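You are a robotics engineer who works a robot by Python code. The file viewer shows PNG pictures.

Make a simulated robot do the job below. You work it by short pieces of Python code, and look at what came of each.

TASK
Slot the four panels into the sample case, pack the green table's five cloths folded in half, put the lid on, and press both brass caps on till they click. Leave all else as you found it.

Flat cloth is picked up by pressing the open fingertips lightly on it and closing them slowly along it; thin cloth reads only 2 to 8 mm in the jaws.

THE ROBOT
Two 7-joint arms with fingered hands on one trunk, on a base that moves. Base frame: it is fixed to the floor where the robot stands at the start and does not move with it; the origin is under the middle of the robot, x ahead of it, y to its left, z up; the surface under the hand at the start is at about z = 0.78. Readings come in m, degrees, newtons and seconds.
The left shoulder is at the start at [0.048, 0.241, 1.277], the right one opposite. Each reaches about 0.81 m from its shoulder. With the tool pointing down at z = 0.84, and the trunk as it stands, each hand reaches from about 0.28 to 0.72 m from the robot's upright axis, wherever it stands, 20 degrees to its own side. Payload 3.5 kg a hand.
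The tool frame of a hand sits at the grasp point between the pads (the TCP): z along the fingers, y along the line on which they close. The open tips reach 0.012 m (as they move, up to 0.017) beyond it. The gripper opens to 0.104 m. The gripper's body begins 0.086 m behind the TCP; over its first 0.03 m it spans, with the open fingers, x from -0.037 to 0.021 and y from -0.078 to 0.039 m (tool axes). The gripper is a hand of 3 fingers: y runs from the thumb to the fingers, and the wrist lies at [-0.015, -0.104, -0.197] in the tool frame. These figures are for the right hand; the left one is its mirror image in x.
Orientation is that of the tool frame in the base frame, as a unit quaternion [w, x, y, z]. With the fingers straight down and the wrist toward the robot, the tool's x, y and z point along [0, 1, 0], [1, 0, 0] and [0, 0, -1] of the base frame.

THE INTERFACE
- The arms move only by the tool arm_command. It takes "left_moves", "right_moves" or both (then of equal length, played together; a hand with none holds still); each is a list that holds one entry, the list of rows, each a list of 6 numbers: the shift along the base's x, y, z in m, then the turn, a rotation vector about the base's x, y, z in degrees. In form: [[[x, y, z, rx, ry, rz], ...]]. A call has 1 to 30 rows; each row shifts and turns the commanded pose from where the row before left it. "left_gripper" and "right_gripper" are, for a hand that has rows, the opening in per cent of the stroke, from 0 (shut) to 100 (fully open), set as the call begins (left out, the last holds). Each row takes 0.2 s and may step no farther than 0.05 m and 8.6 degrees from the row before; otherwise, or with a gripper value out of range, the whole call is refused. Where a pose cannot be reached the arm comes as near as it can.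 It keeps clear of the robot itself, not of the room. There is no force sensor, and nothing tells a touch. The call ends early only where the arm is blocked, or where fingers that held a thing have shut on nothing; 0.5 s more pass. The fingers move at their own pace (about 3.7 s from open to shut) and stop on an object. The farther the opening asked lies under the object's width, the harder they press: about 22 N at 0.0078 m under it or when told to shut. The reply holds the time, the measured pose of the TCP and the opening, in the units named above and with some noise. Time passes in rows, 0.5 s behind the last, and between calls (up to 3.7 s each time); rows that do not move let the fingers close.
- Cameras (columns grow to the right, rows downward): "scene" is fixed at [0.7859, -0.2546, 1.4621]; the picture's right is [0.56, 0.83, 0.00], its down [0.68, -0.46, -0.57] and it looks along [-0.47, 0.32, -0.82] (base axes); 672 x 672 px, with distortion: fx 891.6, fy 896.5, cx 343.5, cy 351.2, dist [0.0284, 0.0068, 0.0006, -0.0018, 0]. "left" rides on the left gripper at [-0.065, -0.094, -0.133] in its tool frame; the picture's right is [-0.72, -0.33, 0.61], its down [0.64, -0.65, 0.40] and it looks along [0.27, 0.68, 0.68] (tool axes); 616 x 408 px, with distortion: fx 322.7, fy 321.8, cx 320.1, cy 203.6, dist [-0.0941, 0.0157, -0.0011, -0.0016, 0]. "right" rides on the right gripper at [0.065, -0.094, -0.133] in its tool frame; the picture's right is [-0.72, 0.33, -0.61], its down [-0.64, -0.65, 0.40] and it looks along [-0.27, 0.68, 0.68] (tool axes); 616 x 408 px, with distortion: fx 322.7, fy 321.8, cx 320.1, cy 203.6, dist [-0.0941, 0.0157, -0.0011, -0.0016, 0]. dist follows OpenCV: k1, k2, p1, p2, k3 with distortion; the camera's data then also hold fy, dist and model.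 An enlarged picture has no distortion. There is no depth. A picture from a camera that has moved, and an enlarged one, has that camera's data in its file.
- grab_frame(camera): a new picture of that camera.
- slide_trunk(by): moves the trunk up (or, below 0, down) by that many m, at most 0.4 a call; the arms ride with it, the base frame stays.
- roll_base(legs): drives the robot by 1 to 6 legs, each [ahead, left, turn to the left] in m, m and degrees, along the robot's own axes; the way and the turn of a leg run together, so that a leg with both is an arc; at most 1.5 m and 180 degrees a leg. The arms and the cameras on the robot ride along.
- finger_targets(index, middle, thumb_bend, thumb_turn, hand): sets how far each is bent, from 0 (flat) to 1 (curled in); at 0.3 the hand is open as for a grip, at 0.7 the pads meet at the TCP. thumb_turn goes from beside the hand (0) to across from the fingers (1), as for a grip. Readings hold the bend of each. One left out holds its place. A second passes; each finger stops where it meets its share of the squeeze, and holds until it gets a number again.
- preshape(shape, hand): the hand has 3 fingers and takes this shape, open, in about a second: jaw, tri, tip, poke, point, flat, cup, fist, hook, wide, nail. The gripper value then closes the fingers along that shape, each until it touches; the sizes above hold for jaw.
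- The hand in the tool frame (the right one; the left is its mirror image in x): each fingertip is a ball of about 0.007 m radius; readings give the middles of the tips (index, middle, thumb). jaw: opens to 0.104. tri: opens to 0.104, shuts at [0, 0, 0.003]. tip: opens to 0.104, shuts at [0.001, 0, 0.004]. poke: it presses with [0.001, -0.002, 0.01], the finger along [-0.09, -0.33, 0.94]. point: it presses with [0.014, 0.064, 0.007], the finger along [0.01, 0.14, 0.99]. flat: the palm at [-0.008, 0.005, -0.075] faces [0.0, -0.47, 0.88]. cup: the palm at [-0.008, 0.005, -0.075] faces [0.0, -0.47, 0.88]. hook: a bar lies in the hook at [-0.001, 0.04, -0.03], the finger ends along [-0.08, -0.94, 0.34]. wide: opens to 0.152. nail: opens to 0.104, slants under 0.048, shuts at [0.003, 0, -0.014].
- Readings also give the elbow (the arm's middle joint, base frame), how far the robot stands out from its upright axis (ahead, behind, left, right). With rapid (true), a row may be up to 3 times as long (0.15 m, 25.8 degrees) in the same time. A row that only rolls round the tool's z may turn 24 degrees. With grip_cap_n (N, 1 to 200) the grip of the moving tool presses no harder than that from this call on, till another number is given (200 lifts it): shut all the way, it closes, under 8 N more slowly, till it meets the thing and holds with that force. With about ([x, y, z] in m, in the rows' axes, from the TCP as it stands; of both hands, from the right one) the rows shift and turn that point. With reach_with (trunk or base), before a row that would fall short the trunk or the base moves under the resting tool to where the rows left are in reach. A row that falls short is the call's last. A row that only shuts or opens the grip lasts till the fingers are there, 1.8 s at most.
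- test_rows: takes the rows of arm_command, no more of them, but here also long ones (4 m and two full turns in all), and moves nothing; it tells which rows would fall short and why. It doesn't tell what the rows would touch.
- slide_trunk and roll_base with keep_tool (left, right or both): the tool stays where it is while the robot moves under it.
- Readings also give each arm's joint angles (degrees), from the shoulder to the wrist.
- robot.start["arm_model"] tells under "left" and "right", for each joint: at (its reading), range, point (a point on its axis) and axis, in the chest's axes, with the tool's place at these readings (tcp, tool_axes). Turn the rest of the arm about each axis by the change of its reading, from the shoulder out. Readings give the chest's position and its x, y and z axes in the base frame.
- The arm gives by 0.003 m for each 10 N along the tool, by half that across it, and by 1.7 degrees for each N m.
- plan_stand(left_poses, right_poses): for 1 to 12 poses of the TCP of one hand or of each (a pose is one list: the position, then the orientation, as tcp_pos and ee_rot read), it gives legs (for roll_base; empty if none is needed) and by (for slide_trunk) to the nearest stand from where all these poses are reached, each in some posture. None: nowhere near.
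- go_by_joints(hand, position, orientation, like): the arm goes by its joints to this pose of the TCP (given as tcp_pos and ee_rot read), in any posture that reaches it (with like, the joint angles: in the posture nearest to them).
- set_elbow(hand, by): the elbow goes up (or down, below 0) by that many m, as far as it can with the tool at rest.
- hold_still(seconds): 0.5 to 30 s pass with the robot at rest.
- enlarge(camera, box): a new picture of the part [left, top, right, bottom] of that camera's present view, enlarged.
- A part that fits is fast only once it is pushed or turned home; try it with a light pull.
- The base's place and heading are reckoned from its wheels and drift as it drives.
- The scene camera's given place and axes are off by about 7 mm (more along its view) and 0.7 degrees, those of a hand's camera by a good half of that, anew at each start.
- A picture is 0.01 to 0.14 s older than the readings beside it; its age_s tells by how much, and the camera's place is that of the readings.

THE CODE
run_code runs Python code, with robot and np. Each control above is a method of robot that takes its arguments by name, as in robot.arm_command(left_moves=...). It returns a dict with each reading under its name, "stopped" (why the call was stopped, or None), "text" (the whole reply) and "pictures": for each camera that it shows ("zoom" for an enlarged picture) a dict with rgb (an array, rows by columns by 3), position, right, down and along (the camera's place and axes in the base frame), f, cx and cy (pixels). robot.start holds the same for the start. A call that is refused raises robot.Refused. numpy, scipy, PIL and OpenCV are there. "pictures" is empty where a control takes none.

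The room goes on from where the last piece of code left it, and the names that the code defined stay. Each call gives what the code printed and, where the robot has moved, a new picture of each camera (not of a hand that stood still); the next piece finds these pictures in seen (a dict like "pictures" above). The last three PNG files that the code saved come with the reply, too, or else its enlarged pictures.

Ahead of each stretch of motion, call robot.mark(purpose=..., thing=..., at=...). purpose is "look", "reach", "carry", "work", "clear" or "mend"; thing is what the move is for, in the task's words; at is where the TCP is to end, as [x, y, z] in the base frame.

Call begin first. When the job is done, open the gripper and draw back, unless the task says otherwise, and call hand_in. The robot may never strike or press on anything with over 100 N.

Request:
begin()

```text
The code runs in /workdir/runs/start0.
clock: 0.0
left_tcp_pos: [0.3904, 0.125, 0.9597]
left_ee_rot: [-0.001, 0.707, 0.707, -0.001]
left_width: 0.1038
left_shape: jaw
left_bend: [0.3, 0.3, 0.3, 0.97]
left_fingertips: [[-0.0053, 0.0575, 0.0037], [0.011, 0.0588, 0.0041], [-0.0002, -0.059, 0.0013]]
left_joint angles: [11.3, 7.4, -28.1, 132.9, -8.1, -102.9, 26.2]
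left_elbow: [0.109, 0.266, 0.981]
right_tcp_pos: [0.3802, -0.1514, 1.0128]
right_ee_rot: [-0.001, 0.708, 0.706, 0.0]
right_width: 0.1035
right_shape: jaw
right_bend: [0.3, 0.3, 0.3, 0.97]
right_fingertips: [[0.0064, 0.0577, 0.0029], [-0.0106, 0.0583, 0.0034], [-0.0003, -0.0597, 0.0014]]
right_joint angles: [15.3, 3.5, -20.8, 140.9, -6.6, -115.2, 17.7]
right_elbow: [0.131, -0.249, 0.985]
trunk travel left (down, up): [-0.372, 0.382]
robot x, y, heading: [0.0031, 0.0026, -0.1]
stands out: [0.47, 0.24, 0.33, 0.31]
chest position: [0.0277, -0.0, 1.2781]
chest axes: [[0.997, 0.0, -0.077], [0.0, 1.0, 0.0], [0.077, 0.0, 0.997]]
at 0 s; pictures: scene, right, left
```

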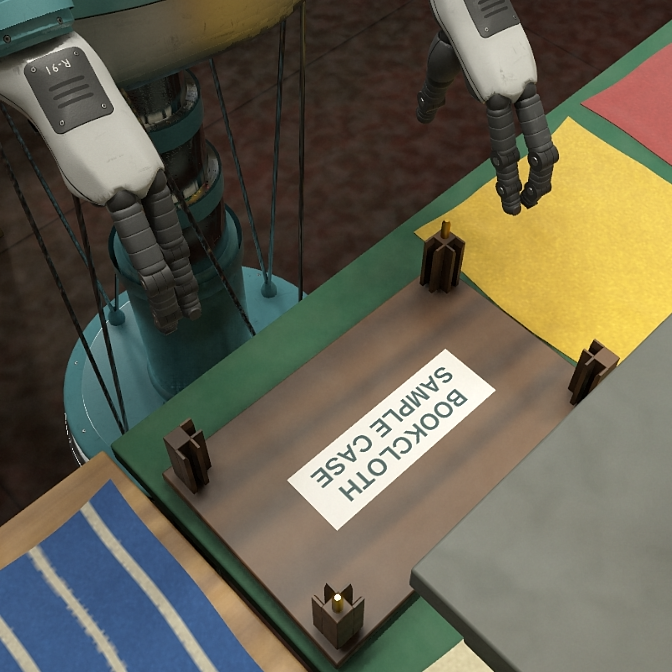

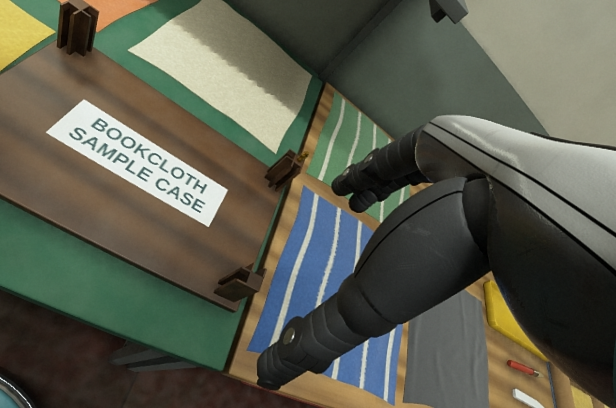

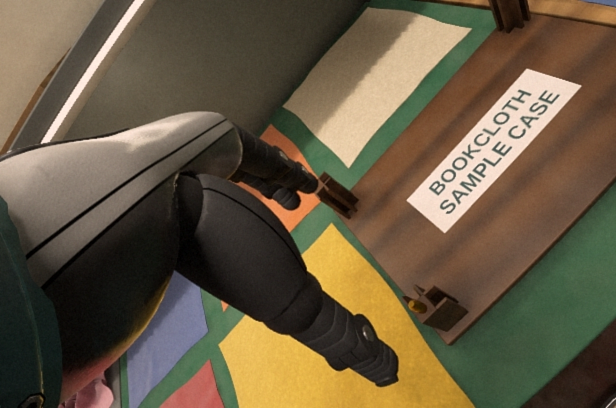

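```python
import os, json
print(os.getcwd(), os.listdir('.'))
s=robot.start
for k,v in s.items():
    if k=='pictures':
        for c,p in v.items():
            print(c,{kk:(vv if kk!='rgb' else vv.shape) for kk,vv in p.items()})
    else: print(k,':',v)
print([m for m in dir(robot) if not m.startswith('_')])
from PIL import Image
for c in ['scene','left','right']:
    im=Image.fromarray(s['pictures'][c]['rgb']); im=im.resize((im.width*2,im.height*2),Image.LANCZOS); im.save(f's_{c}.png')
```

```text
/workdir/runs/start0 ['now.json', '.link', '.new', '.mark', '.shown', 'printed.txt', 'pics']
stopped : None
text : clock: 0.0
left_tcp_pos: [0.3904, 0.125, 0.9597]
left_ee_rot: [-0.001, 0.707, 0.707, -0.001]
left_width: 0.1038
left_shape: jaw
left_bend: [0.3, 0.3, 0.3, 0.97]
left_fingertips: [[-0.0053, 0.0575, 0.0037], [0.011, 0.0588, 0.0041], [-0.0002, -0.059, 0.0013]]
left_joint angles: [11.3, 7.4, -28.1, 132.9, -8.1, -102.9, 26.2]
left_elbow: [0.109, 0.266, 0.981]
right_tcp_pos: [0.3802, -0.1514, 1.0128]
right_ee_rot: [-0.001, 0.708, 0.706, 0.0]
right_width: 0.1035
right_shape: jaw
right_bend: [0.3, 0.3, 0.3, 0.97]
right_fingertips: [[0.0064, 0.0577, 0.0029], [-0.0106, 0.0583, 0.0034], [-0.0003, -0.0597, 0.0014]]
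right_joint angles: [15.3, 3.5, -20.8, 140.9, -6.6, -115.2, 17.7]
right_elbow: [0.131, -0.249, 0.985]
trunk travel left (down, up): [-0.372, 0.382]
robot x, y, heading: [0.0031, 0.0026, -0.1]
stands out: [0.47, 0.24, 0.33, 0.31]
chest position: [0.0277, -0.0, 1.2781]
chest axes: [[0.997, 0.0, -0.077], [0.0, 1.0, 0.0], [0.077, 0.0, 0.997]]
clock : 0.0
left_tcp_pos : [0.3904, 0.125, 0.9597]
left_ee_rot : [-0.001, 0.707, 0.707, -0.001]
left_width : 0.1038
left_shape : jaw
left_bend : [0.3, 0.3, 0.3, 0.97]
left_fingertips : [[-0.0053, 0.0575, 0.0037], [0.011, 0.0588, 0.0041], [-0.0002, -0.059, 0.0013]]
left_joint angles : [11.3, 7.4, -28.1, 132.9, -8.1, -102.9, 26.2]
left_elbow : [0.109, 0.266, 0.981]
right_tcp_pos : [0.3802, -0.1514, 1.0128]
right_ee_rot : [-0.001, 0.708, 0.706, 0.0]
right_width : 0.1035
right_shape : jaw
right_bend : [0.3, 0.3, 0.3, 0.97]
right_fingertips : [[0.0064, 0.0577, 0.0029], [-0.0106, 0.0583, 0.0034], [-0.0003, -0.0597, 0.0014]]
right_joint angles : [15.3, 3.5, -20.8, 140.9, -6.6, -115.2, 17.7]
right_elbow : [0.131, -0.249, 0.985]
trunk travel left (down, up) : [-0.372, 0.382]
robot x, y, heading : [0.0031, 0.0026, -0.1]
stands out : [0.47, 0.24, 0.33, 0.31]
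chest position : [0.0277, -0.0, 1.2781]
chest axes : [[0.997, 0.0, -0.077], [0.0, 1.0, 0.0], [0.077, 0.0, 0.997]]
scene {'position': array([ 0.7859, -0.2546,  1.4621]), 'right': array([0.5586, 0.8295, 0.    ]), 'down': array([ 0.6831, -0.46  , -0.5673]), 'along': array([-0.4706,  0.3169, -0.8235]), 'f': 891.6, 'cx': 343.5, 'cy': 351.2, 'fy': 896.5, 'dist': array([ 0.0284,  0.0068,  0.0006, -0.0018,  0.    ]), 'model': 'radial', 'age_s': 0.066, 'rgb': (672, 672, 3)}
right {'position': array([ 0.2867, -0.0865,  1.1449]), 'right': array([ 0.3242, -0.7207,  0.6128]), 'down': array([-0.655 , -0.6384, -0.4043]), 'along': array([ 0.6826, -0.2703, -0.679 ]), 'f': 322.7, 'cx': 320.1, 'cy': 203.6, 'fy': 321.8, 'dist': array([-0.0941,  0.0157, -0.0011, -0.0016,  0.    ]), 'model': 'radial', 'age_s': 0.033, 'rgb': (408, 616, 3)}
left {'position': array([0.2971, 0.0591, 1.0923]), 'right': array([-0.3264, -0.7198, -0.6126]), 'down': array([-0.6532,  0.6402, -0.4042]), 'along': array([ 0.6832,  0.2681, -0.6791]), 'f': 322.7, 'cx': 320.1, 'cy': 203.6, 'fy': 321.8, 'dist': array([-0.0941,  0.0157, -0.0011, -0.0016,  0.    ]), 'model': 'radial', 'age_s': 0.025, 'rgb': (408, 616, 3)}
arm_model : {'left': {'at': [11.33, 7.42, -28.1, 132.92, -8.11, -102.91, 26.18], 'range': [[-66.0, 170.0], [-23.0, 147.0], [-147.0, 147.0], [2.0, 144.0], [-164.0, 164.0], [-115.0, 115.0], [-172.0, 172.0]], 'point': [[0.02, 0.1735, 0.0], [0.02, 0.2405, 0.0], [0.0376, 0.2522, -0.088], [0.104, 0.266, -0.29], [0.1706, 0.2213, -0.2418], [0.267, 0.1399, -0.1007], [0.3034, 0.1399, -0.142]], 'axis': [[0.0, -1.0, 0.0], [0.9805, 0.0, 0.1965], [-0.1949, -0.1291, 0.9723], [-0.4395, -0.8747, -0.2042], [-0.5095, 0.43, -0.7454], [-0.3307, -0.8975, -0.2918], [-0.6605, -0.0007, 0.7508]], 'slides': [False, False, False, False,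 False, False, False], 'tcp': [0.3861, 0.125, -0.2895], 'tool_axes': [[-0.0006, 1.0, 0.0004], [0.9971, 0.0005, 0.0757], [0.0757, 0.0005, -0.9971]]}, 'right': {'at': [15.32, 3.55, -20.81, 140.93, -6.59, -115.19, 17.67], 'range': [[-66.0, 170.0], [-23.0, 147.0], [-147.0, 147.0], [2.0, 144.0], [-164.0, 164.0], [-115.0, 115.0], [-172.0, 172.0]], 'point': [[0.02, -0.1735, 0.0], [0.02, -0.2405, 0.0], [0.0439, -0.2461, -0.0871], [0.1256, -0.249, -0.2838], [0.1833, -0.218, -0.217], [0.2528, -0.1666, -0.0486], [0.2891, -0.1666, -0.0899]], 'axis': [[0.0, -1.0, 0.0], [-0.9645, 0.0, -0.2641], [0.2636, -0.0619, -0.9626], [0.3274, -0.9329, 0.1496], [0.3672, 0.2715, 0.8896], [0.2253, -0.9539, 0.1982], [0.6604, 0.0, -0.751]], 'slides': [False, False, False, False, False, False, False], 'tcp': [0.3719, -0.1514, -0.2373], 'tool_axes': [[0.0027, 1.0, 0.0023], [0.9971, -0.0029, 0.0754], [0.0754, 0.0021, -0.9971]]}}
['Refused', 'start']
at 0 s; pictures: s_scene.png, s_left.png, s_right.png
```

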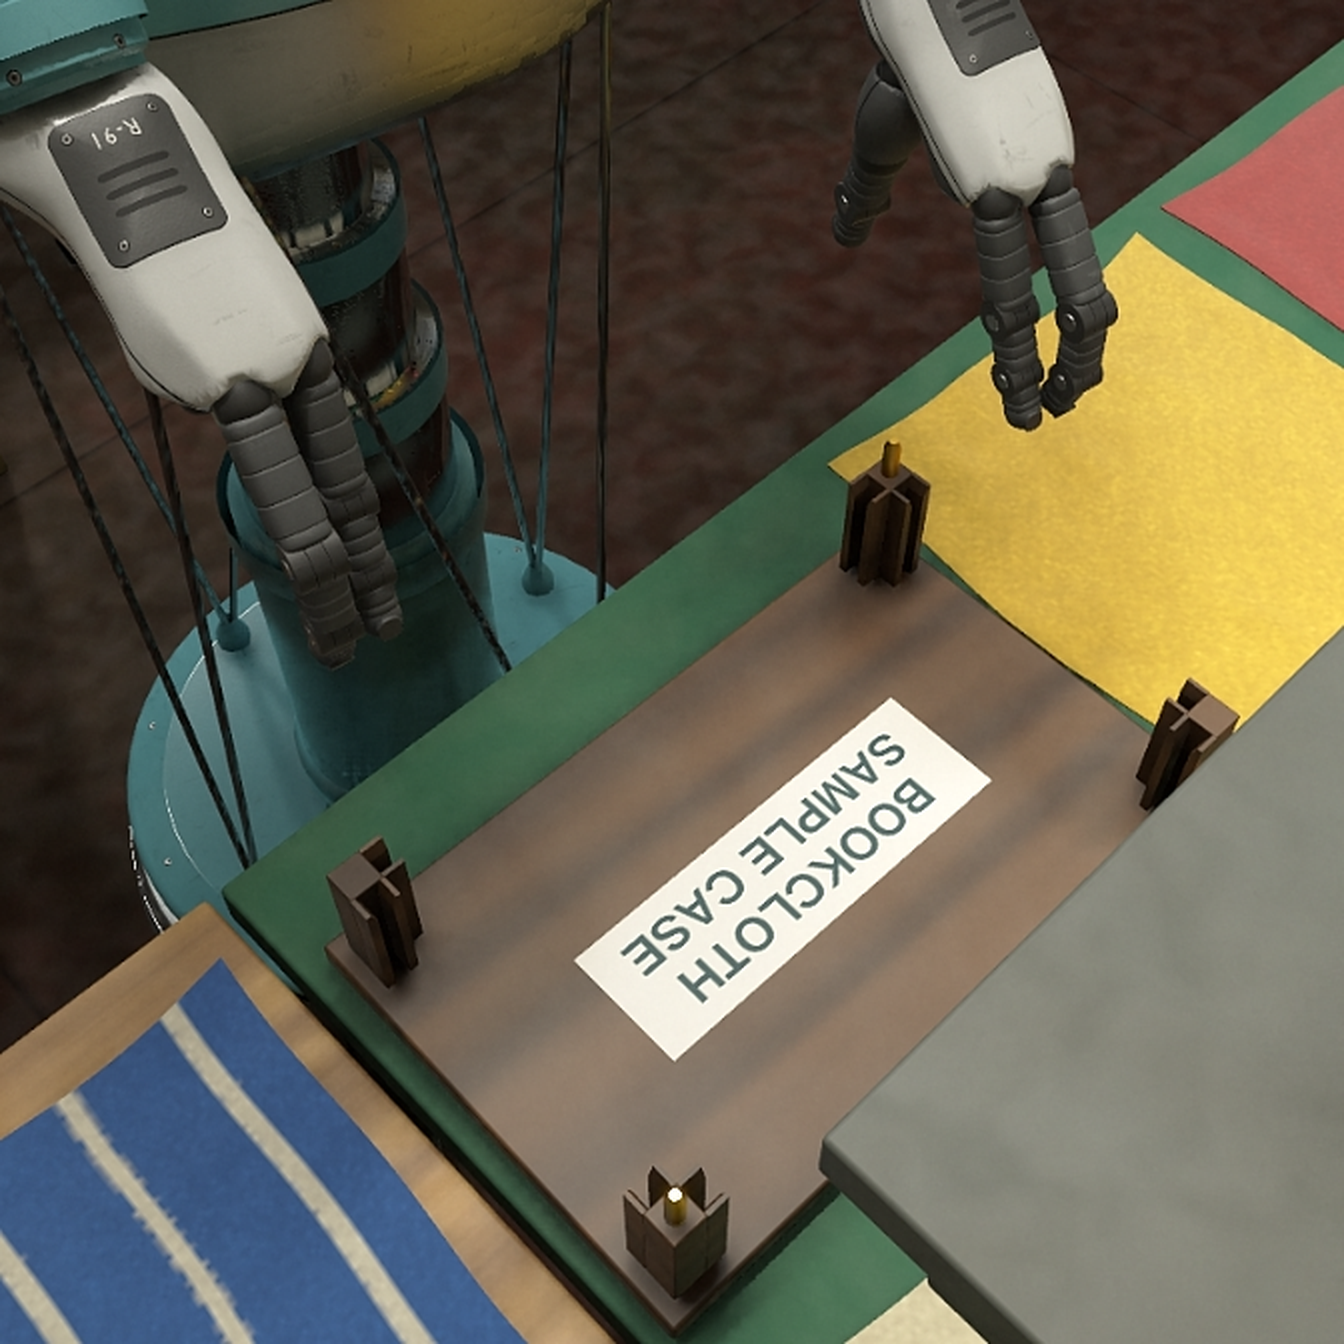

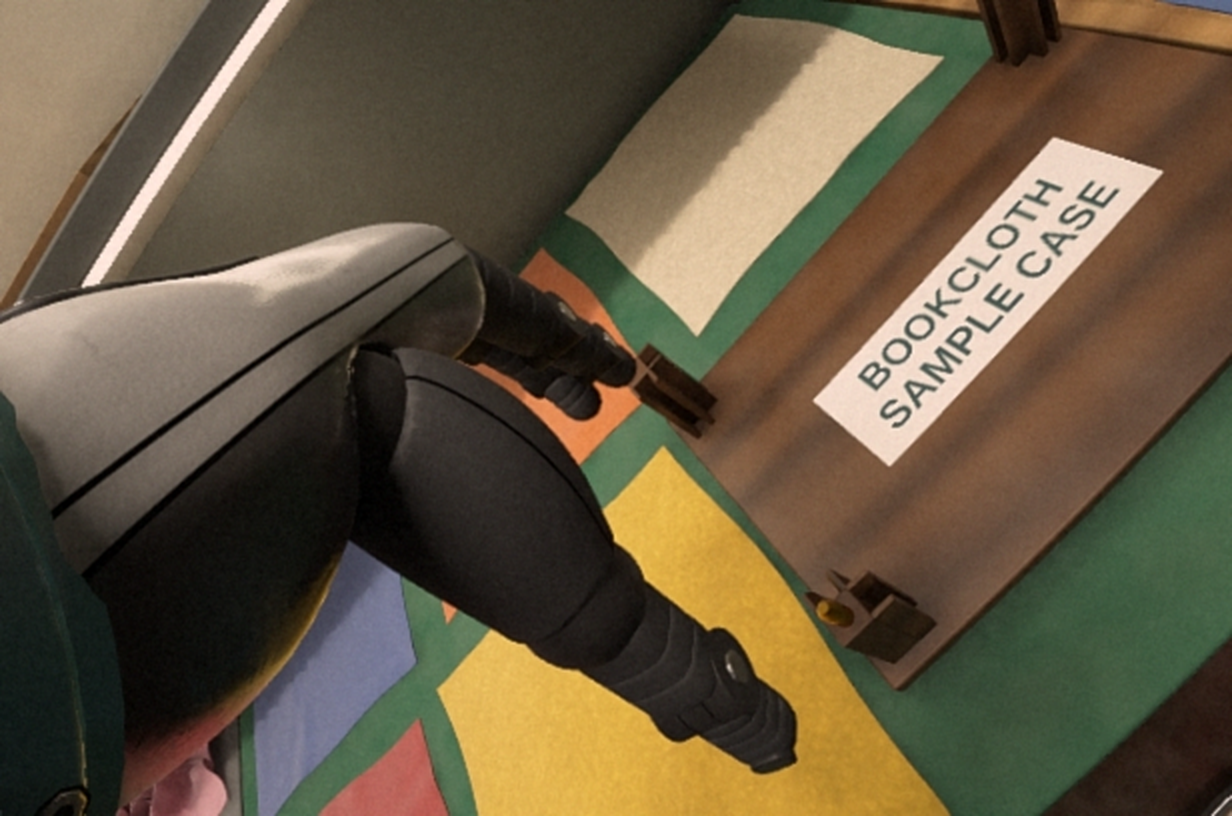

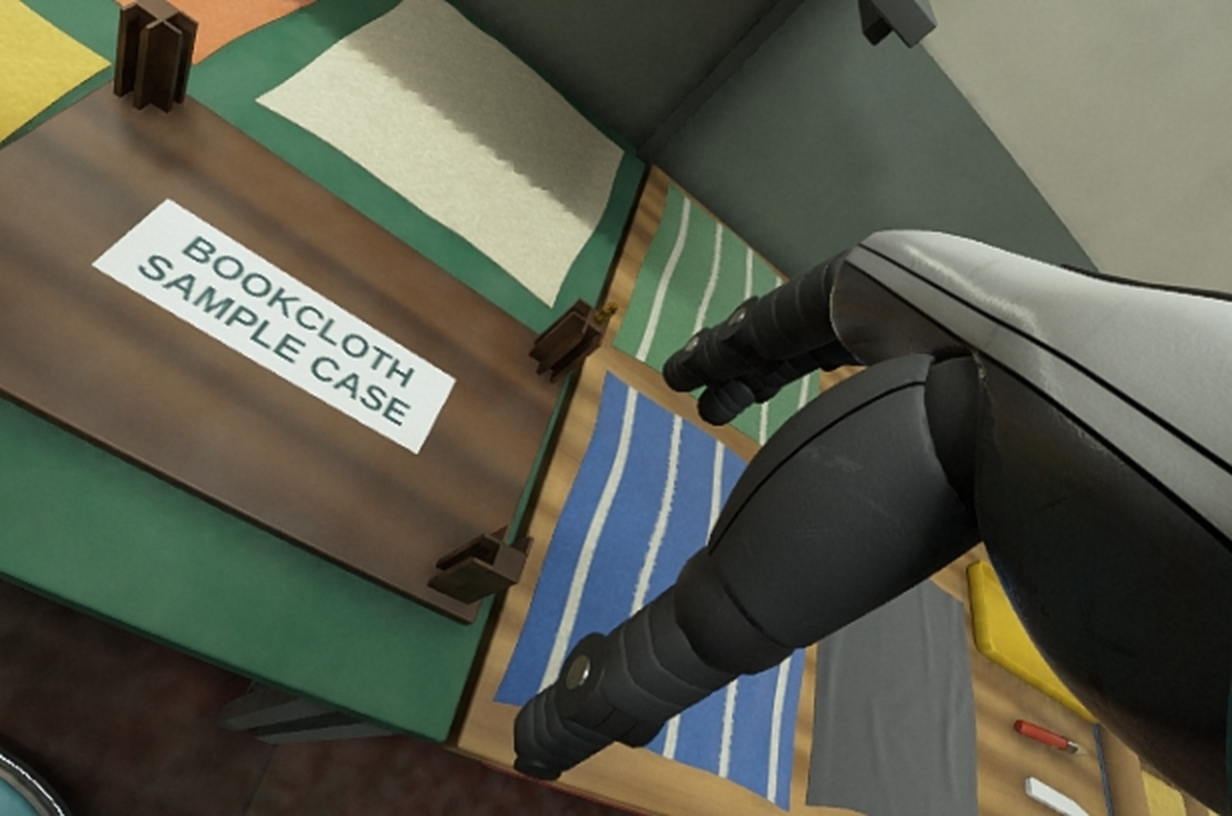

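```python
lib = r'''
import numpy as np, cv2, pickle
from PIL import Image, ImageDraw
from scipy.spatial.transform import Rotation as Rot
def camR(p): return np.array([p['right'],p['down'],p['along']],float)
def Kd(p):
    K=np.array([[p['f'],0,p['cx']],[0,p.get('fy',p['f']),p['cy']],[0,0,1.]])
    d=np.array(p['dist'],float) if p.get('dist') is not None else np.zeros(5)
    return K,d
def proj(p,X):
    X=np.asarray(X,float); sh=X.shape[:-1]
    Xc=(X.reshape(-1,3)-np.array(p['position']))@camR(p).T
    K,d=Kd(p)
    z=Xc[:,2]; x=Xc[:,0]/z; y=Xc[:,1]/z; r2=x*x+y*y
    k=1+d[0]*r2+d[1]*r2**2+d[4]*r2**3
    xd=x*k+2*d[2]*x*y+d[3]*(r2+2*x*x); yd=y*k+d[2]*(r2+2*y*y)+2*d[3]*x*y
    uv=np.stack([K[0,0]*xd+K[0,2],K[1,1]*yd+K[1,2]],-1)
    uv[(z<=0.01)|(r2>3)]=-1e4
    return uv.reshape(sh+(2,))
def ray(p,uv):
    K,d=Kd(p); uv=np.asarray(uv,float)
    n=cv2.undistortPointsIter(uv.reshape(-1,1,2),K,d,None,None,(3,50,1e-9)).reshape(-1,2)
    v=np.c_[n,np.ones(len(n))]@camR(p)
    v/=np.linalg.norm(v,axis=1,keepdims=True)
    return v.reshape(uv.shape[:-1]+(3,))
def onz(p,uv,z):
    v=ray(p,uv); o=np.array(p['position'])
    return o+v*((z-o[2])/v[...,2])[...,None]
def tri(obs):
    A=np.zeros((3,3)); b=np.zeros(3)
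    for p,uv in obs:
        v=ray(p,uv); M=np.eye(3)-np.outer(v,v); A+=M; b+=M@np.array(p['position'])
    X=np.linalg.solve(A,b)
    return X,[np.round(proj(p,X)-np.array(uv),1).tolist() for p,uv in obs]
def ortho(p,z,x0,x1,y0,y1,res=0.001,grid=0.1):
    # up = +x, left = +y
    xs=np.arange(x1,x0,-res); ys=np.arange(y1,y0,-res)
    X,Y=np.meshgrid(xs,ys,indexing='ij')
    uv=proj(p,np.stack([X,Y,np.full_like(X,z)],-1)).astype(np.float32)
    im=cv2.remap(np.ascontiguousarray(p['rgb']),uv[...,0],uv[...,1],cv2.INTER_CUBIC)
    if grid:
        for gx in np.arange(np.ceil(x0/grid)*grid,x1,grid):
            r=int(round((x1-gx)/res)); 
            if 0<=r<im.shape[0]:
                im[r,::3]=(0,255,255); cv2.putText(im,'%.2f'%gx,(2,r-2),0,0.4,(255,255,255),1)
        for gy in np.arange(np.ceil(y0/grid)*grid,y1,grid):
            c=int(round((y1-gy)/res))
            if 0<=c<im.shape[1]:
                im[::3,c]=(0,255,255); cv2.putText(im,'%.2f'%gy,(c+2,12),0,0.4,(255,255,255),1)
    return im
def save(im,name,s=1):
    im=Image.fromarray(np.asarray(im,np.uint8))
    if s!=1: im=im.resize((int(im.width*s),int(im.height*s)),Image.LANCZOS)
    im.save(name)
def q2R(q): return Rot.from_quat([q[1],q[2],q[3],q[0]]).as_matrix()
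def R2q(R):
    q=Rot.from_matrix(R).as_quat(); return [float(q[3]),float(q[0]),float(q[1]),float(q[2])]
np.set_printoptions(precision=4,suppress=True,linewidth=160)
'''
open('lib.py','w').write(lib); exec(lib)
P0=robot.start['pictures']
for c in P0: save(ortho(P0[c],0.78,0.1,1.0,-0.7,0.8,0.0012),f'o_{c}.png')
```

```text
at 0 s; pictures: o_scene.png, o_right.png, o_left.png
```

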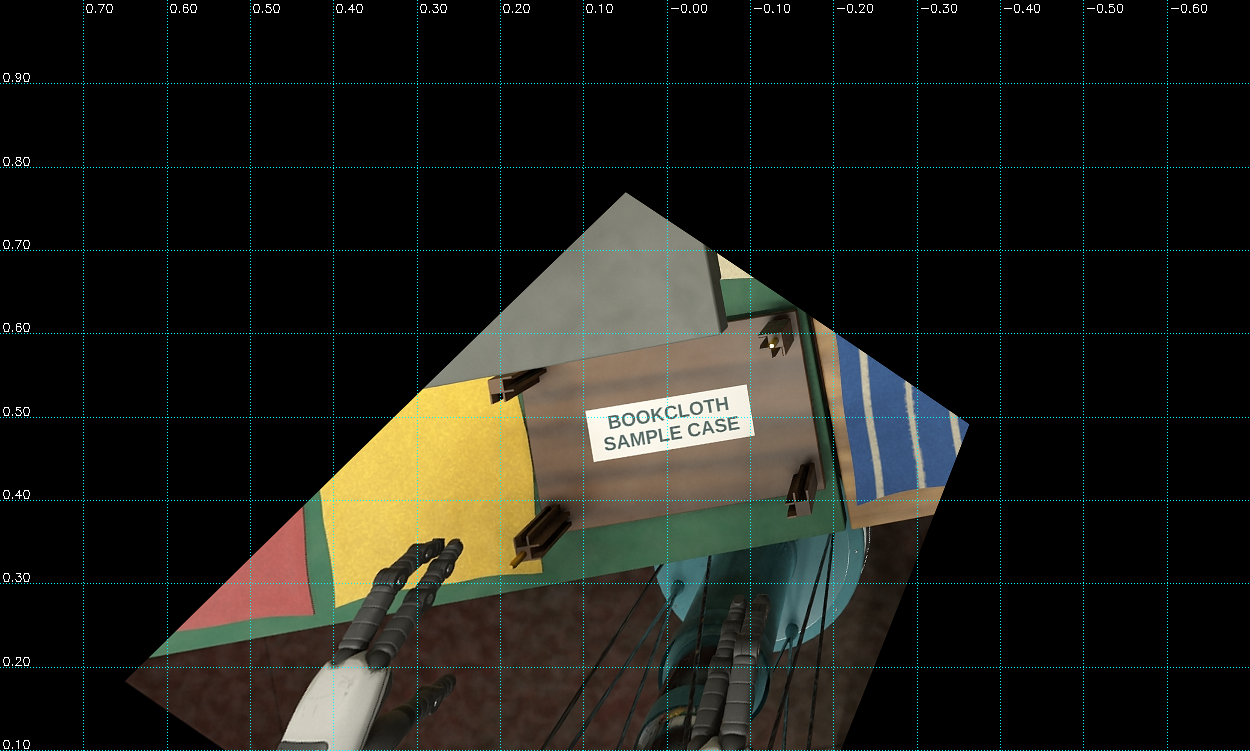

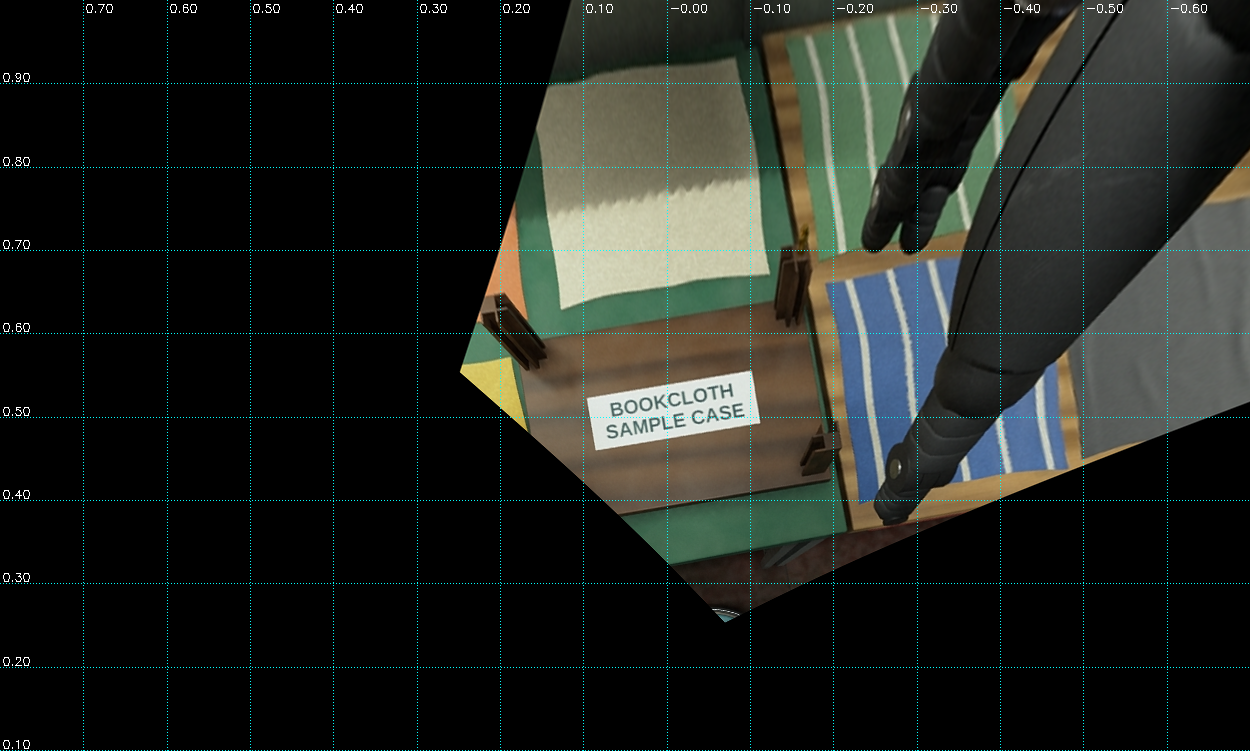

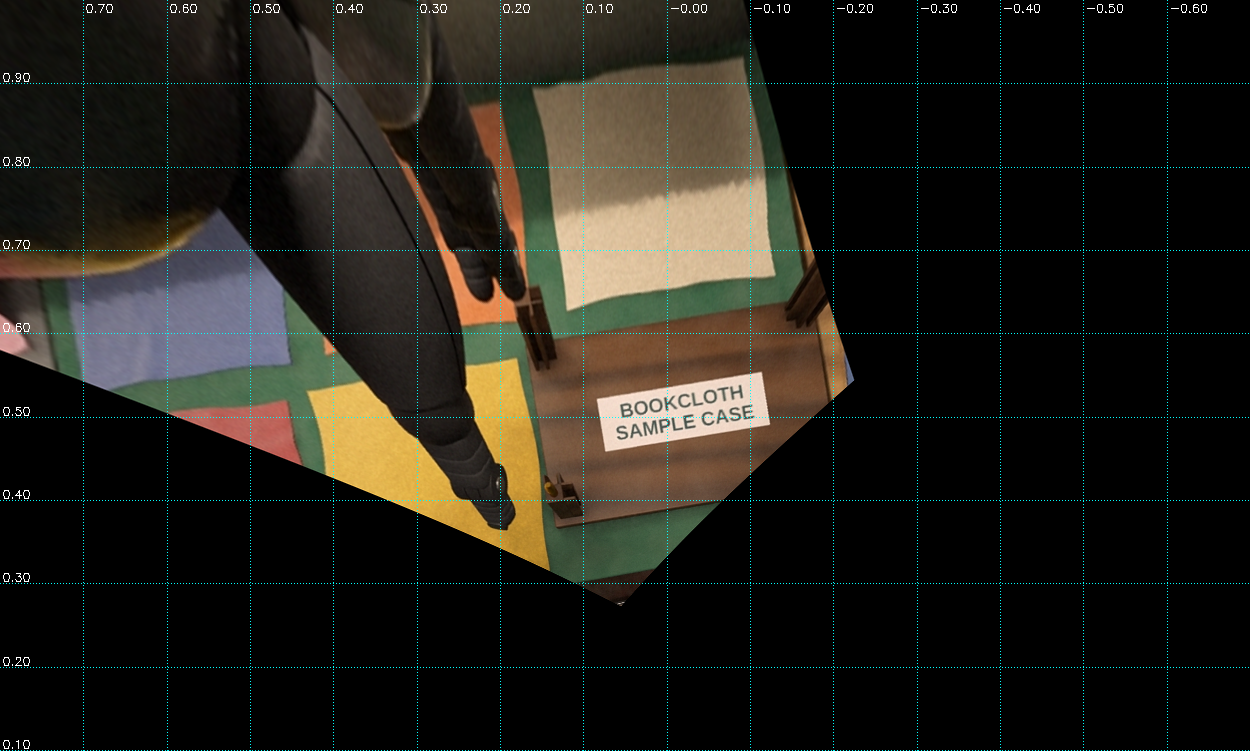

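```python
a=robot.enlarge(camera='left',box=[0,0,200,180]); print(a['text'])
b=robot.enlarge(camera='right',box=[440,250,616,408])
c=robot.enlarge(camera='left',box=[0,290,180,408])
print({k:v for k,v in a['pictures']['zoom'].items() if k!='rgb'}, a['pictures']['zoom']['rgb'].shape)
```

```text
2.00 times; it has an f, cx and cy of its own
{'position': array([0.2971, 0.0591, 1.0923]), 'right': array([-0.3264, -0.7198, -0.6126]), 'down': array([-0.6532,  0.6402, -0.4042]), 'along': array([ 0.6832,  0.2681, -0.6791]), 'f': 646.2, 'cx': 724.3, 'cy': 458.5, 'age_s': 0.025} (411, 616, 3)
at 0 s; pictures: 002_zoom.png, 003_zoom.png, 004_zoom.png
```

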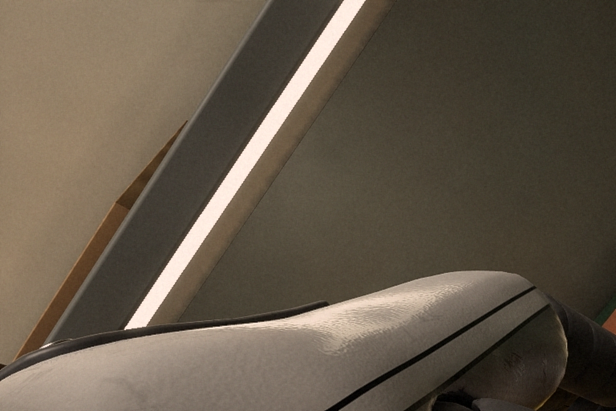

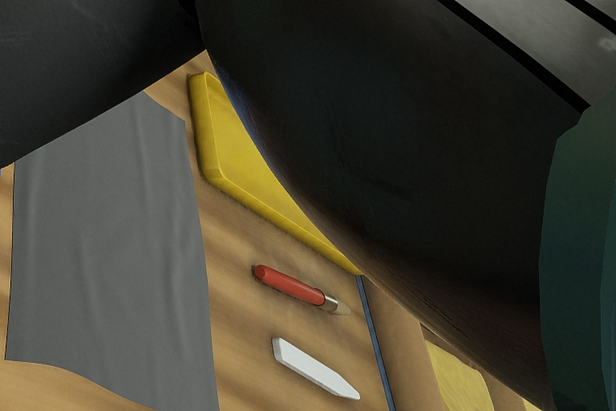

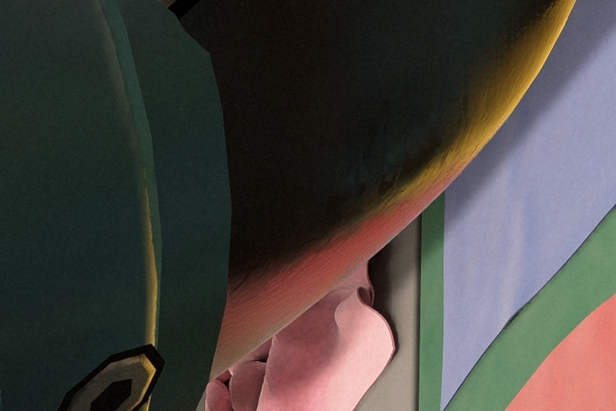

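```python
S,L,R_=P0['scene'],P0['left'],P0['right']
# label corners
print(tri([(S,(445.5,349)),(L,(444.5,232.5)),(R_,(46.5,132))]))
print(tri([(S,(495,390)),(L,(407,200.5)),(R_,(84,100))]))
print(tri([(S,(337.5,530)),(L,(527,69)),(R_,(228,190))]))
print(tri([(S,(287.5,480.5)),(L,(581,86)),(R_,(209,226.5))]))
print('pin',tri([(S,(337.5,597)),(R_,(306,153))]), tri([(S,(446,222)),(L,(411,303))]))
for z in [1.05,1.1,1.15,1.2,1.25]:
    print(z, onz(S,(412,570),z), onz(S,(672,313),z), proj(R_,onz(S,(412,570),z)), proj(L,onz(S,(672,313),z)))
b=robot.enlarge(camera='right',box=[390,0,520,80])
b=robot.enlarge(camera='scene',box=[390,200,502,312])
b=robot.enlarge(camera='scene',box=[140,400,252,512])
```

```text
(array([0.4533, 0.0768, 0.7953]), [[-4.0, 0.7], [-4.6, 0.7], [0.5, 0.8]])
(array([0.5123, 0.0866, 0.7944]), [[-3.9, 1.0], [-3.9, 0.8], [0.5, 0.7]])
(array([ 0.543 , -0.1015,  0.7955]), [[-4.9, 0.1], [-4.4, 0.7], [-0.5, 0.4]])
(array([ 0.4839, -0.1111,  0.7955]), [[-4.2, -0.3], [-4.7, 0.5], [-0.7, 0.4]])
pin (array([ 0.6129, -0.1439,  0.8738]), [[-1.4, 0.5], [-0.4, -0.6]]) (array([0.3846, 0.1215, 0.8727]), [[-3.9, 1.7], [-5.2, 0.8]])
1.05 [ 0.6739 -0.1395  1.05  ] [0.6342 0.0761 1.05  ] [415.9588  38.8935] [208.0168 -18.8584]
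1.1 [ 0.6875 -0.1535  1.1   ] [0.6526 0.036  1.1   ] [462.9187  12.4181] [ 188.1045 -111.3704]
1.15 [ 0.7011 -0.1674  1.15  ] [ 0.671  -0.0041  1.15  ] [513.2607 -15.5159] [ 161.9232 -227.8214]
1.2 [ 0.7147 -0.1814  1.2   ] [ 0.6894 -0.0443  1.2   ] [567.2511 -45.2838] [-10000. -10000.]
1.25 [ 0.7283 -0.1954  1.25  ] [ 0.7078 -0.0844  1.25  ] [627.269  -79.0665] [-10000. -10000.]
at 0 s; pictures: 005_zoom.png, 006_zoom.png, 007_zoom.png
```

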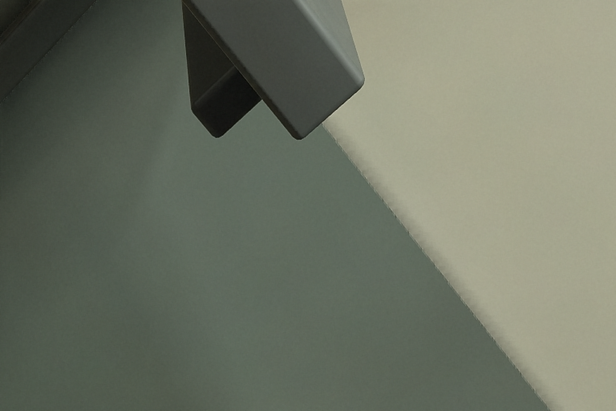

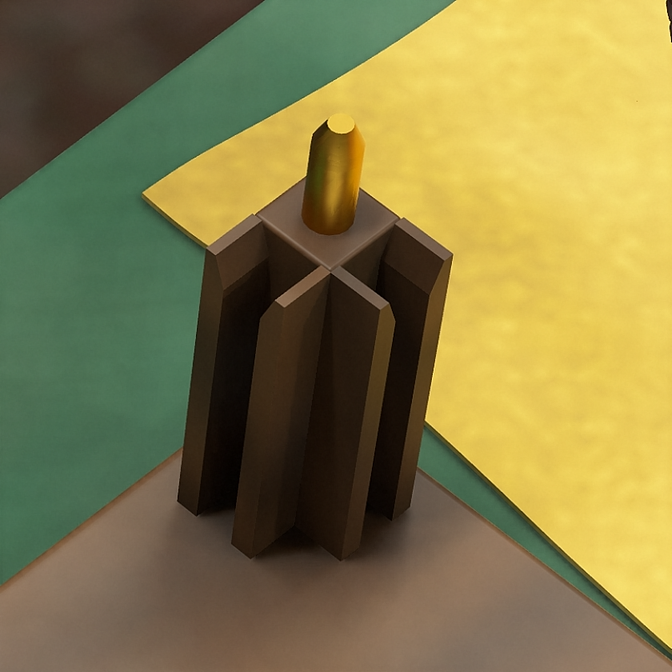

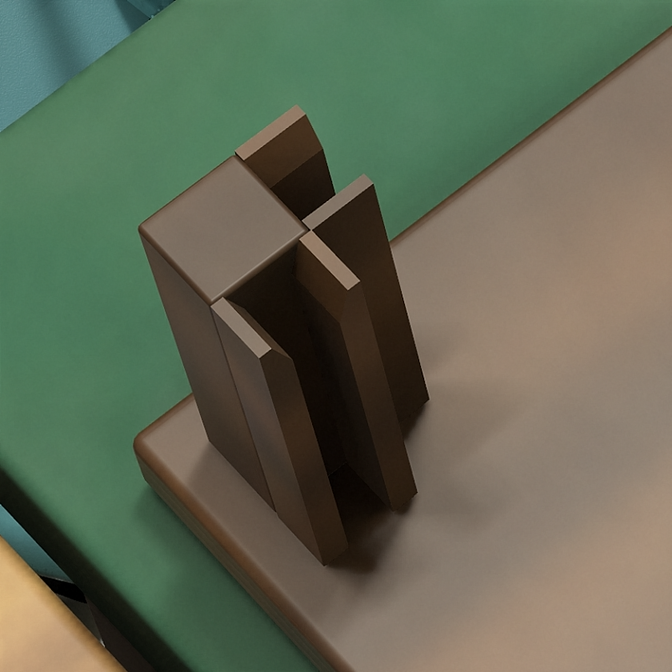

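```python
lib2 = r'''
from scipy.spatial.transform import Slerp
RD=np.array([[0,1,0],[1,0,0],[0,0,-1.]]).T
def Rz(a): return Rot.from_euler('z',a,degrees=True).as_matrix()
def Ry(a): return Rot.from_euler('y',a,degrees=True).as_matrix()
def Rx(a): return Rot.from_euler('x',a,degrees=True).as_matrix()
def ori(yaw=0,pitch=0,roll=0): return Rz(yaw)@Ry(-pitch)@Rx(roll)@RD
def ypr(R):
    e=Rot.from_matrix(R@RD.T).as_euler('ZYX',degrees=True); return np.array([e[0],-e[1],e[2]])
def ang(Ra,Rb): return np.degrees(np.linalg.norm(Rot.from_matrix(Rb@Ra.T).as_rotvec()))
def meas(h,r=None):
    r=r or ST['last']; return np.array(r[h+'_tcp_pos'],float), q2R(r[h+'_ee_rot'])
def dense(start,wps,rad=0.04):
    pts=[start]+[(np.array(p,float),R) for p,R in wps]
    P=[pts[0][0]]; Q=[pts[0][1]]
    def lerp(a,b,t): return a[0]+(b[0]-a[0])*t, Rot.from_rotvec(Rot.from_matrix(b[1]@a[1].T).as_rotvec()*t).as_matrix()@a[1]
    n=len(pts); Ls=[max(np.linalg.norm(pts[i+1][0]-pts[i][0]),ang(pts[i][1],pts[i+1][1])/172,1e-6) for i in range(n-1)]
    for i in range(n-1):
        t0=0 if i==0 else min(rad/Ls[i],0.45); t1=1 if i==n-2 else 1-min(rad/Ls[i],0.45)
        for t in np.linspace(t0,t1,40)[1:]:
            p,R=lerp(pts[i],pts[i+1],t); P.append(p); Q.append(R)
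        if i<n-2:
            a=lerp(pts[i],pts[i+1],t1); b=lerp(pts[i+1],pts[i+2],min(rad/Ls[i+1],0.45))
            for t in np.linspace(0,1,20)[1:]:
                p,R=lerp(lerp(a,pts[i+1],t),lerp(pts[i+1],b,t),t); P.append(p); Q.append(R)
    P=np.array(P); Q=Rot.from_matrix(np.array(Q))
    d=np.maximum(np.linalg.norm(np.diff(P,axis=0),axis=1),np.degrees((Q[1:]*Q[:-1].inv()).magnitude())/172)+1e-9
    return P,Q,np.r_[0,np.cumsum(d)]
def prof(n):
    v=np.ones(n)
    if n>=3: v[0]=0.6; v[-1]=0.5
    if n>=6: v[0]=0.45; v[1]=0.85; v[-1]=0.35; v[-2]=0.75
    return np.cumsum(v)/v.sum()
def nrows(Ltot,step):
    n=1
    while np.diff(np.r_[0,prof(n)]).max()*Ltot>step: n+=1
    return n
def sample(D,n):
    P,Q,s=D; u=np.clip(prof(n)*s[-1],0,s[-1])
    return [(np.array([np.interp(x,s,P[:,k]) for k in range(3)]),R) for x,R in zip(u,Slerp(s,Q)(u).as_matrix())]
def torows(start,poses):
    rows=[]; p,R=start
    for q,S_ in poses:
        rows.append([float(x) for x in np.r_[np.array(q)-p,np.degrees(Rot.from_matrix(S_@R.T).as_rotvec())]]); p,R=np.array(q),S_
    return rows
def show(r):
    print('t',r.get('clock'),'stopped:',r['stopped'],'base',r.get('robot x, y, heading'),'chest',r.get('chest position'))
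    for h in ('left','right'):
        if h+'_tcp_pos' in r:
            p,R=meas(h,r); c=ST['cmd'][h]
            print(' ',h,p,'ypr',ypr(R).round(1),'w',r[h+'_width'],'err mm',((p-c[0])*1000).round(1),'deg %.1f'%ang(R,c[1]),'J',r[h+'_joint angles'],'elb',r[h+'_elbow'])
def upd(r,resync=()):
    ST['last']={**ST['last'],**r}
    for h in resync: ST['cmd'][h]=meas(h)
    for c,p in r.get('pictures',{}).items(): LOG.append((r.get('clock'),c,p))
def plan(left=None,right=None,step=0.045,rad=0.04,n=None):
    W={h:w for h,w in (('left',left),('right',right)) if w is not None}
    D={h:dense(ST['cmd'][h],w,rad) for h,w in W.items()}
    n=n or max(nrows(d[2][-1],step) for d in D.values())
    return {h:sample(d,n) for h,d in D.items()}
def play(PS,lg=None,rg=None,quiet=False,**kw):
    n=len(next(iter(PS.values()))); k=int(np.ceil(n/30)); cuts=np.linspace(0,n,k+1).round().astype(int)
    for a,b in zip(cuts[:-1],cuts[1:]):
        args={h+'_moves':[torows(ST['cmd'][h],ps[a:b])] for h,ps in PS.items()}
        if lg is not None and 'left' in PS and a==0: args['left_gripper']=lg
        if rg is not None and 'right' in PS and a==0: args['right_gripper']=rg
        r=robot.arm_command(**args,**kw)
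        for h,ps in PS.items(): ST['cmd'][h]=(np.array(ps[b-1][0]),ps[b-1][1])
        upd(r)
        if not quiet or r['stopped']: show(r)
        extra=[l for l in r['text'].split('\n') if l.split(':')[0] not in r]
        if extra: print('NOTE',extra)
        if r['stopped']:
            upd({},resync=PS.keys()); raise RuntimeError('stopped: '+str(r['stopped']))
    return r
def mv(left=None,right=None,lg=None,rg=None,step=0.045,rad=0.04,n=None,quiet=False,**kw):
    return play(plan(left,right,step,rad,n),lg,rg,quiet,**kw)
def test(left=None,right=None,step=0.045,rad=0.04):
    PS=plan(left,right,step,rad); n=len(next(iter(PS.values())))
    if n>30: PS=plan(left,right,step,rad,n=30)
    r=robot.test_rows(**{h+'_moves':[torows(ST['cmd'][h],ps)] for h,ps in PS.items()}); print(n,'rows:',r['text']); return r
'''
open('lib2.py','w').write(lib2); exec(lib2)
ST={'last':dict(robot.start),'cmd':{}}; LOG=[(0,c,p) for c,p in P0.items()]
for h in ('left','right'): ST['cmd'][h]=meas(h)
LL=[((0.40,0.36,1.25),ori(50,25))]; RR=[((0.40,-0.36,1.25),ori(-50,25))]
r=test(LL,RR); print({k:v for k,v in r.items() if k!='text'})
```

```text
10 rows: left hand would fall short: row 4, 5, 6, 7, 8, 9, 10 (row 4: joint 4, 6 at its end (1 is at the shoulder); short by 0.031 m and 5.0 degrees; another posture of the arm reaches the last pose; with reach_with the robot looks for a place from which the rows are in reach)
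right hand would fall short: row 2, 3, 4, 5, 6, 7, 8, 9, 10 (row 2: the arm would meet the robot's body; short by 0.032 m and 6.0 degrees; another posture of the arm reaches the last pose; with reach_with the robot looks for a place from which the rows are in reach)
left fingertips at the last pose, as now bent (base frame): [[0.439, 0.398, 1.272], [0.427, 0.409, 1.272], [0.366, 0.32, 1.223]]
right fingertips at the last pose, as now bent (base frame): [[0.439, -0.397, 1.272], [0.427, -0.409, 1.271], [0.367, -0.319, 1.223]]
{'stopped': None, 'left hand would fall short': 'row 4, 5, 6, 7, 8, 9, 10 (row 4: joint 4, 6 at its end (1 is at the shoulder); short by 0.031 m and 5.0 degrees; another posture of the arm reaches the last pose; with reach_with the robot looks for a place from which the rows are in reach)', 'right hand would fall short': "row 2, 3, 4, 5, 6, 7, 8, 9, 10 (row 2: the arm would meet the robot's body; short by 0.032 m and 6.0 degrees; another posture of the arm reaches the last pose; with reach_with the robot looks for a place from which the rows are in reach)", 'left fingertips at the last pose, as now bent (base frame)': [[0.439, 0.398, 1.272], [0.427, 0.409, 1.272], [0.366, 0.32, 1.223]], 'right fingertips at the last pose, as now bent (base frame)': [[0.439, -0.397, 1.272], [0.427, -0.409, 1.271], [0.367, -0.319, 1.223]], 'pictures': {}}
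at 0 s; pictures: scene
```

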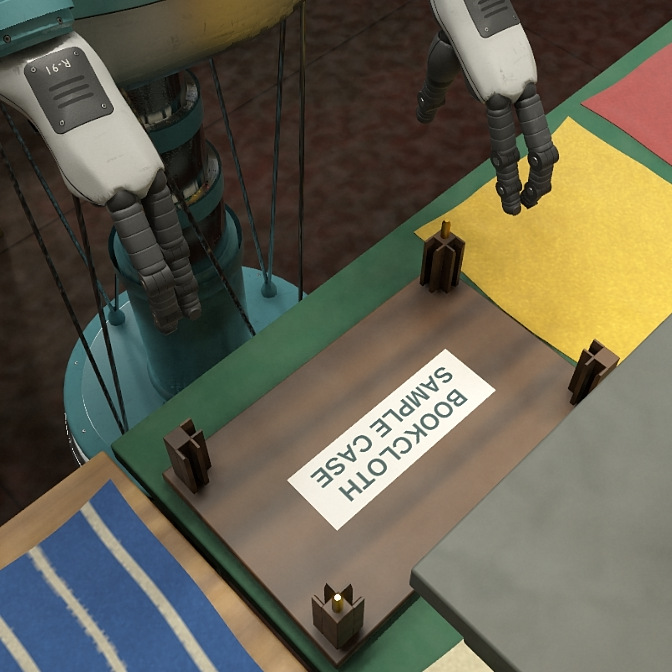

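```python
lib3 = r'''
from scipy.optimize import least_squares
AM=robot.start['arm_model']
def rv(a,th):
    a=np.asarray(a)/np.linalg.norm(a); K=np.array([[0,-a[2],a[1]],[a[2],0,-a[0]],[-a[1],a[0],0]]); t=np.radians(th)
    return np.eye(3)+np.sin(t)*K+(1-np.cos(t))*K@K
def fk_c(h,q):
    m=AM[h]; R=np.eye(3); t=np.zeros(3); pts=[]; axs=[]
    for i in range(7):
        p=np.array(m['point'][i]); pts.append(R@p+t); axs.append(R@np.array(m['axis'][i]))
        Ri=rv(m['axis'][i],q[i]-m['at'][i]); t=R@(p-Ri@p)+t; R=R@Ri
    return R@np.array(m['tcp'])+t, R@np.array(m['tool_axes']).T, np.array(pts), np.array(axs)
def chest(r=None):
    r=r or ST['last']; return np.array(r['chest position'],float), np.array(r['chest axes'],float).T
def fk(h,q,ch=None):
    c,C=ch or chest(); p,R,pts,axs=fk_c(h,q); return C@p+c, C@R, pts@C.T+c, axs@C.T
def ik(h,p,R,q0=None,ch=None,margin=3,it=60):
    q=np.array(q0 if q0 is not None else ST['last'][h+'_joint angles'],float); rg=np.array(AM[h]['range']); ch=ch or chest()
    lo,hi=rg[:,0]+margin,rg[:,1]-margin; mid=(lo+hi)/2
    for k in range(it):
        a,A,pts,axs=fk(h,q,ch)
        e=np.r_[np.array(p)-a,0.3*Rot.from_matrix(R@A.T).as_rotvec()]
        if np.linalg.norm(e)<2e-4 and k>8: break
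        J=np.vstack([np.cross(axs,a-pts).T,0.3*axs.T])
        u=(q-mid)/((hi-lo)/2); w=1/(1+20*np.abs(u)**8)
        Jp=(w[:,None]*J.T)@np.linalg.inv((J*w)@J.T+1e-4*np.eye(6))
        dq=Jp@e+((np.eye(7)-Jp@J)@(-0.1*u**7) if k<it-15 else 0)
        dq*=min(1,0.3/max(np.abs(dq).max(),1e-9))
        q=np.clip(q+np.degrees(dq),lo,hi)
    a,A,pts,axs=fk(h,q,ch)
    return q,np.linalg.norm(np.array(p)-a),ang(A,R),pts
'''
open('lib3.py','w').write(lib3); exec(lib3)
for h in ('left','right'): print(fk(h,ST['last'][h+'_joint angles'])[:3])
for pos,y,p in [((0.48,0.40,1.2),50,40),((0.45,0.45,1.15),55,35),((0.45,0.42,1.22),55,45)]:
    LL=[(pos,ori(y,p))]; RR=[((pos[0],-pos[1],pos[2]),ori(-y,p))]
    print(ik('left',*LL[0])[:3]); r=test(LL,RR)
```

```text
(array([0.3902, 0.1248, 0.9595]), array([[-0.0007,  0.9999, -0.0021],
       [ 1.    ,  0.0006, -0.0001],
       [-0.0001, -0.0021, -0.9999]]), array([[0.0476, 0.1735, 1.2766],
       [0.0476, 0.2405, 1.2766],
       [0.0584, 0.2522, 1.1875],
       [0.1089, 0.2659, 0.9809],
       [0.1791, 0.2212, 1.0238],
       [0.2861, 0.1398, 1.157 ],
       [0.3192, 0.1398, 1.113 ]]))
(array([ 0.3801, -0.1512,  1.0127]), array([[ 0.0035,  0.9999, -0.0025],
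       [ 1.    , -0.0036,  0.003 ],
       [ 0.003 , -0.0026, -0.9999]]), array([[ 0.0476, -0.1735,  1.2766],
       [ 0.0476, -0.2405,  1.2766],
       [ 0.0647, -0.246 ,  1.1879],
       [ 0.131 , -0.2487,  0.9854],
       [ 0.1937, -0.2178,  1.0476],
       [ 0.2761, -0.1665,  1.2101],
       [ 0.3091, -0.1665,  1.1661]]))
(array([ 33.9347,   5.6471,  -0.5936, 132.1819, -44.3917, -94.0209,  16.8587]), np.float64(0.00013573561637291408), np.float64(0.021865272607536956))
10 rows: right hand would fall short: row 3 (row 3: joint 4, 6 at its end (1 is at the shoulder); short by 0.01 m and 2.0 degrees; another posture of the arm reaches the last pose; with reach_with the robot looks for a place from which the rows are in reach)
left fingertips at the last pose, as now bent (base frame): [[0.515, 0.431, 1.235], [0.502, 0.443, 1.235], [0.452, 0.366, 1.16]]
right fingertips at the last pose, as now bent (base frame): [[0.515, -0.432, 1.235], [0.502, -0.444, 1.235], [0.452, -0.366, 1.161]]
(array([ 26.0047,   7.6158,   8.7988, 133.4261, -39.7757, -92.4432,  19.0391]), np.float64(0.00016246256242073899), np.float64(0.01935276803191473))
11 rows: right hand would fall short: row 3, 4, 5 (row 3: joint 4, 6 at its end (1 is at the shoulder); short by 0.024 m and 5.0 degrees; another posture of the arm reaches the last pose; with reach_with the robot looks for a place from which the rows are in reach)
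left fingertips at the last pose, as now bent (base frame): [[0.483, 0.487, 1.181], [0.47, 0.498, 1.18], [0.423, 0.412, 1.114]]
right fingertips at the last pose, as now bent (base frame): [[0.483, -0.487, 1.181], [0.47, -0.498, 1.181], [0.423, -0.412, 1.115]]
(array([ 32.6892,  -0.7144,   3.5407, 136.7146, -52.0734, -86.9021,  10.5056]), np.float64(8.07095026352485e-06), np.float64(0.0009482308184664402))
11 rows: left hand would fall short: row 5, 6 (row 5: joint 4 at its end (1 is at the shoulder); short by 0.032 m and 6.0 degrees; another posture of the arm reaches the last pose; with reach_with the robot looks for a place from which the rows are in reach)
right hand would fall short: row 2, 3, 4, 5, 6, 7, 8, 9 (row 2: joint 4, 6 at its end (1 is at the shoulder); short by 0.007 m and 1.0 degrees; another posture of the arm reaches the last pose; with reach_with the robot looks for a place from which the rows are in reach)
left fingertips at the last pose, as now bent (base frame): [[0.479, 0.452, 1.259], [0.466, 0.463, 1.259], [0.427, 0.387, 1.177]]
right fingertips at the last pose, as now bent (base frame): [[0.479, -0.452, 1.259], [0.466, -0.463, 1.258], [0.427, -0.387, 1.176]]
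at 0 s; pictures: scene
```

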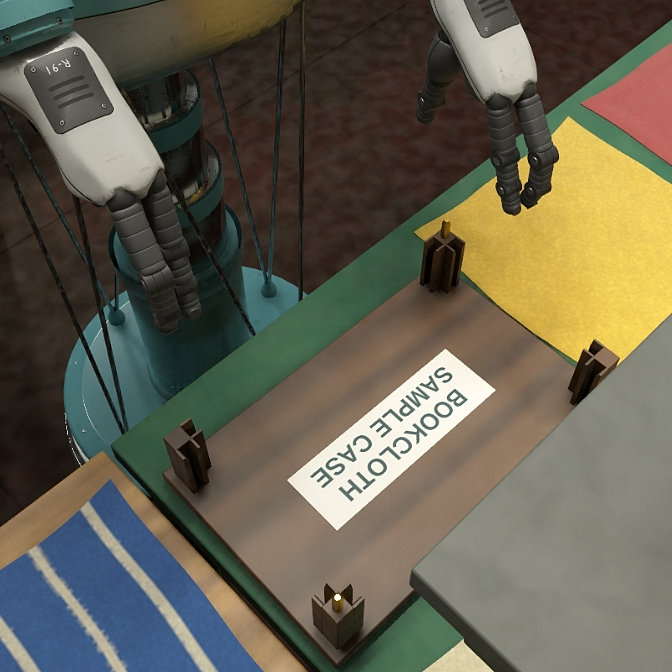

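```python
robot.mark(purpose='look',thing='the panels, lid and brass caps',at=[0.39,0.125,1.11])
r=robot.slide_trunk(by=0.15); upd(r,resync=('left','right')); show(r)
LL=[((0.44,0.42,1.2),ori(55,20))]; RR=[((0.46,-0.42,1.2),ori(-55,20))]
r=test(LL,RR)
```

```text
t 2.4 stopped: None base [0.0031, 0.0026, -0.1] chest [0.0067, -0.0, 1.4276]
  left [0.3906 0.1255 1.1086] ypr [ 0.  -0.1  0.1] w 0.1038 err mm [0. 0. 0.] deg 0.0 J [7.7, 0.4, -22.5, 128.7, -11.0, -100.2, 17.9] elb [0.088, 0.231, 1.131]
  right [ 0.3803 -0.1515  1.162 ] ypr [-0.2 -0.1  0.1] w 0.1038 err mm [0. 0. 0.] deg 0.0 J [13.3, -0.1, -17.8, 136.5, -8.0, -112.8, 13.3] elb [0.117, -0.231, 1.138]
10 rows: every row is in reach
left fingertips at the last pose, as now bent (base frame): [[0.477, 0.462, 1.218], [0.463, 0.473, 1.218], [0.409, 0.375, 1.179]]
right fingertips at the last pose, as now bent (base frame): [[0.497, -0.462, 1.218], [0.484, -0.473, 1.217], [0.429, -0.375, 1.179]]
at 2 s; pictures: scene, right, left
```

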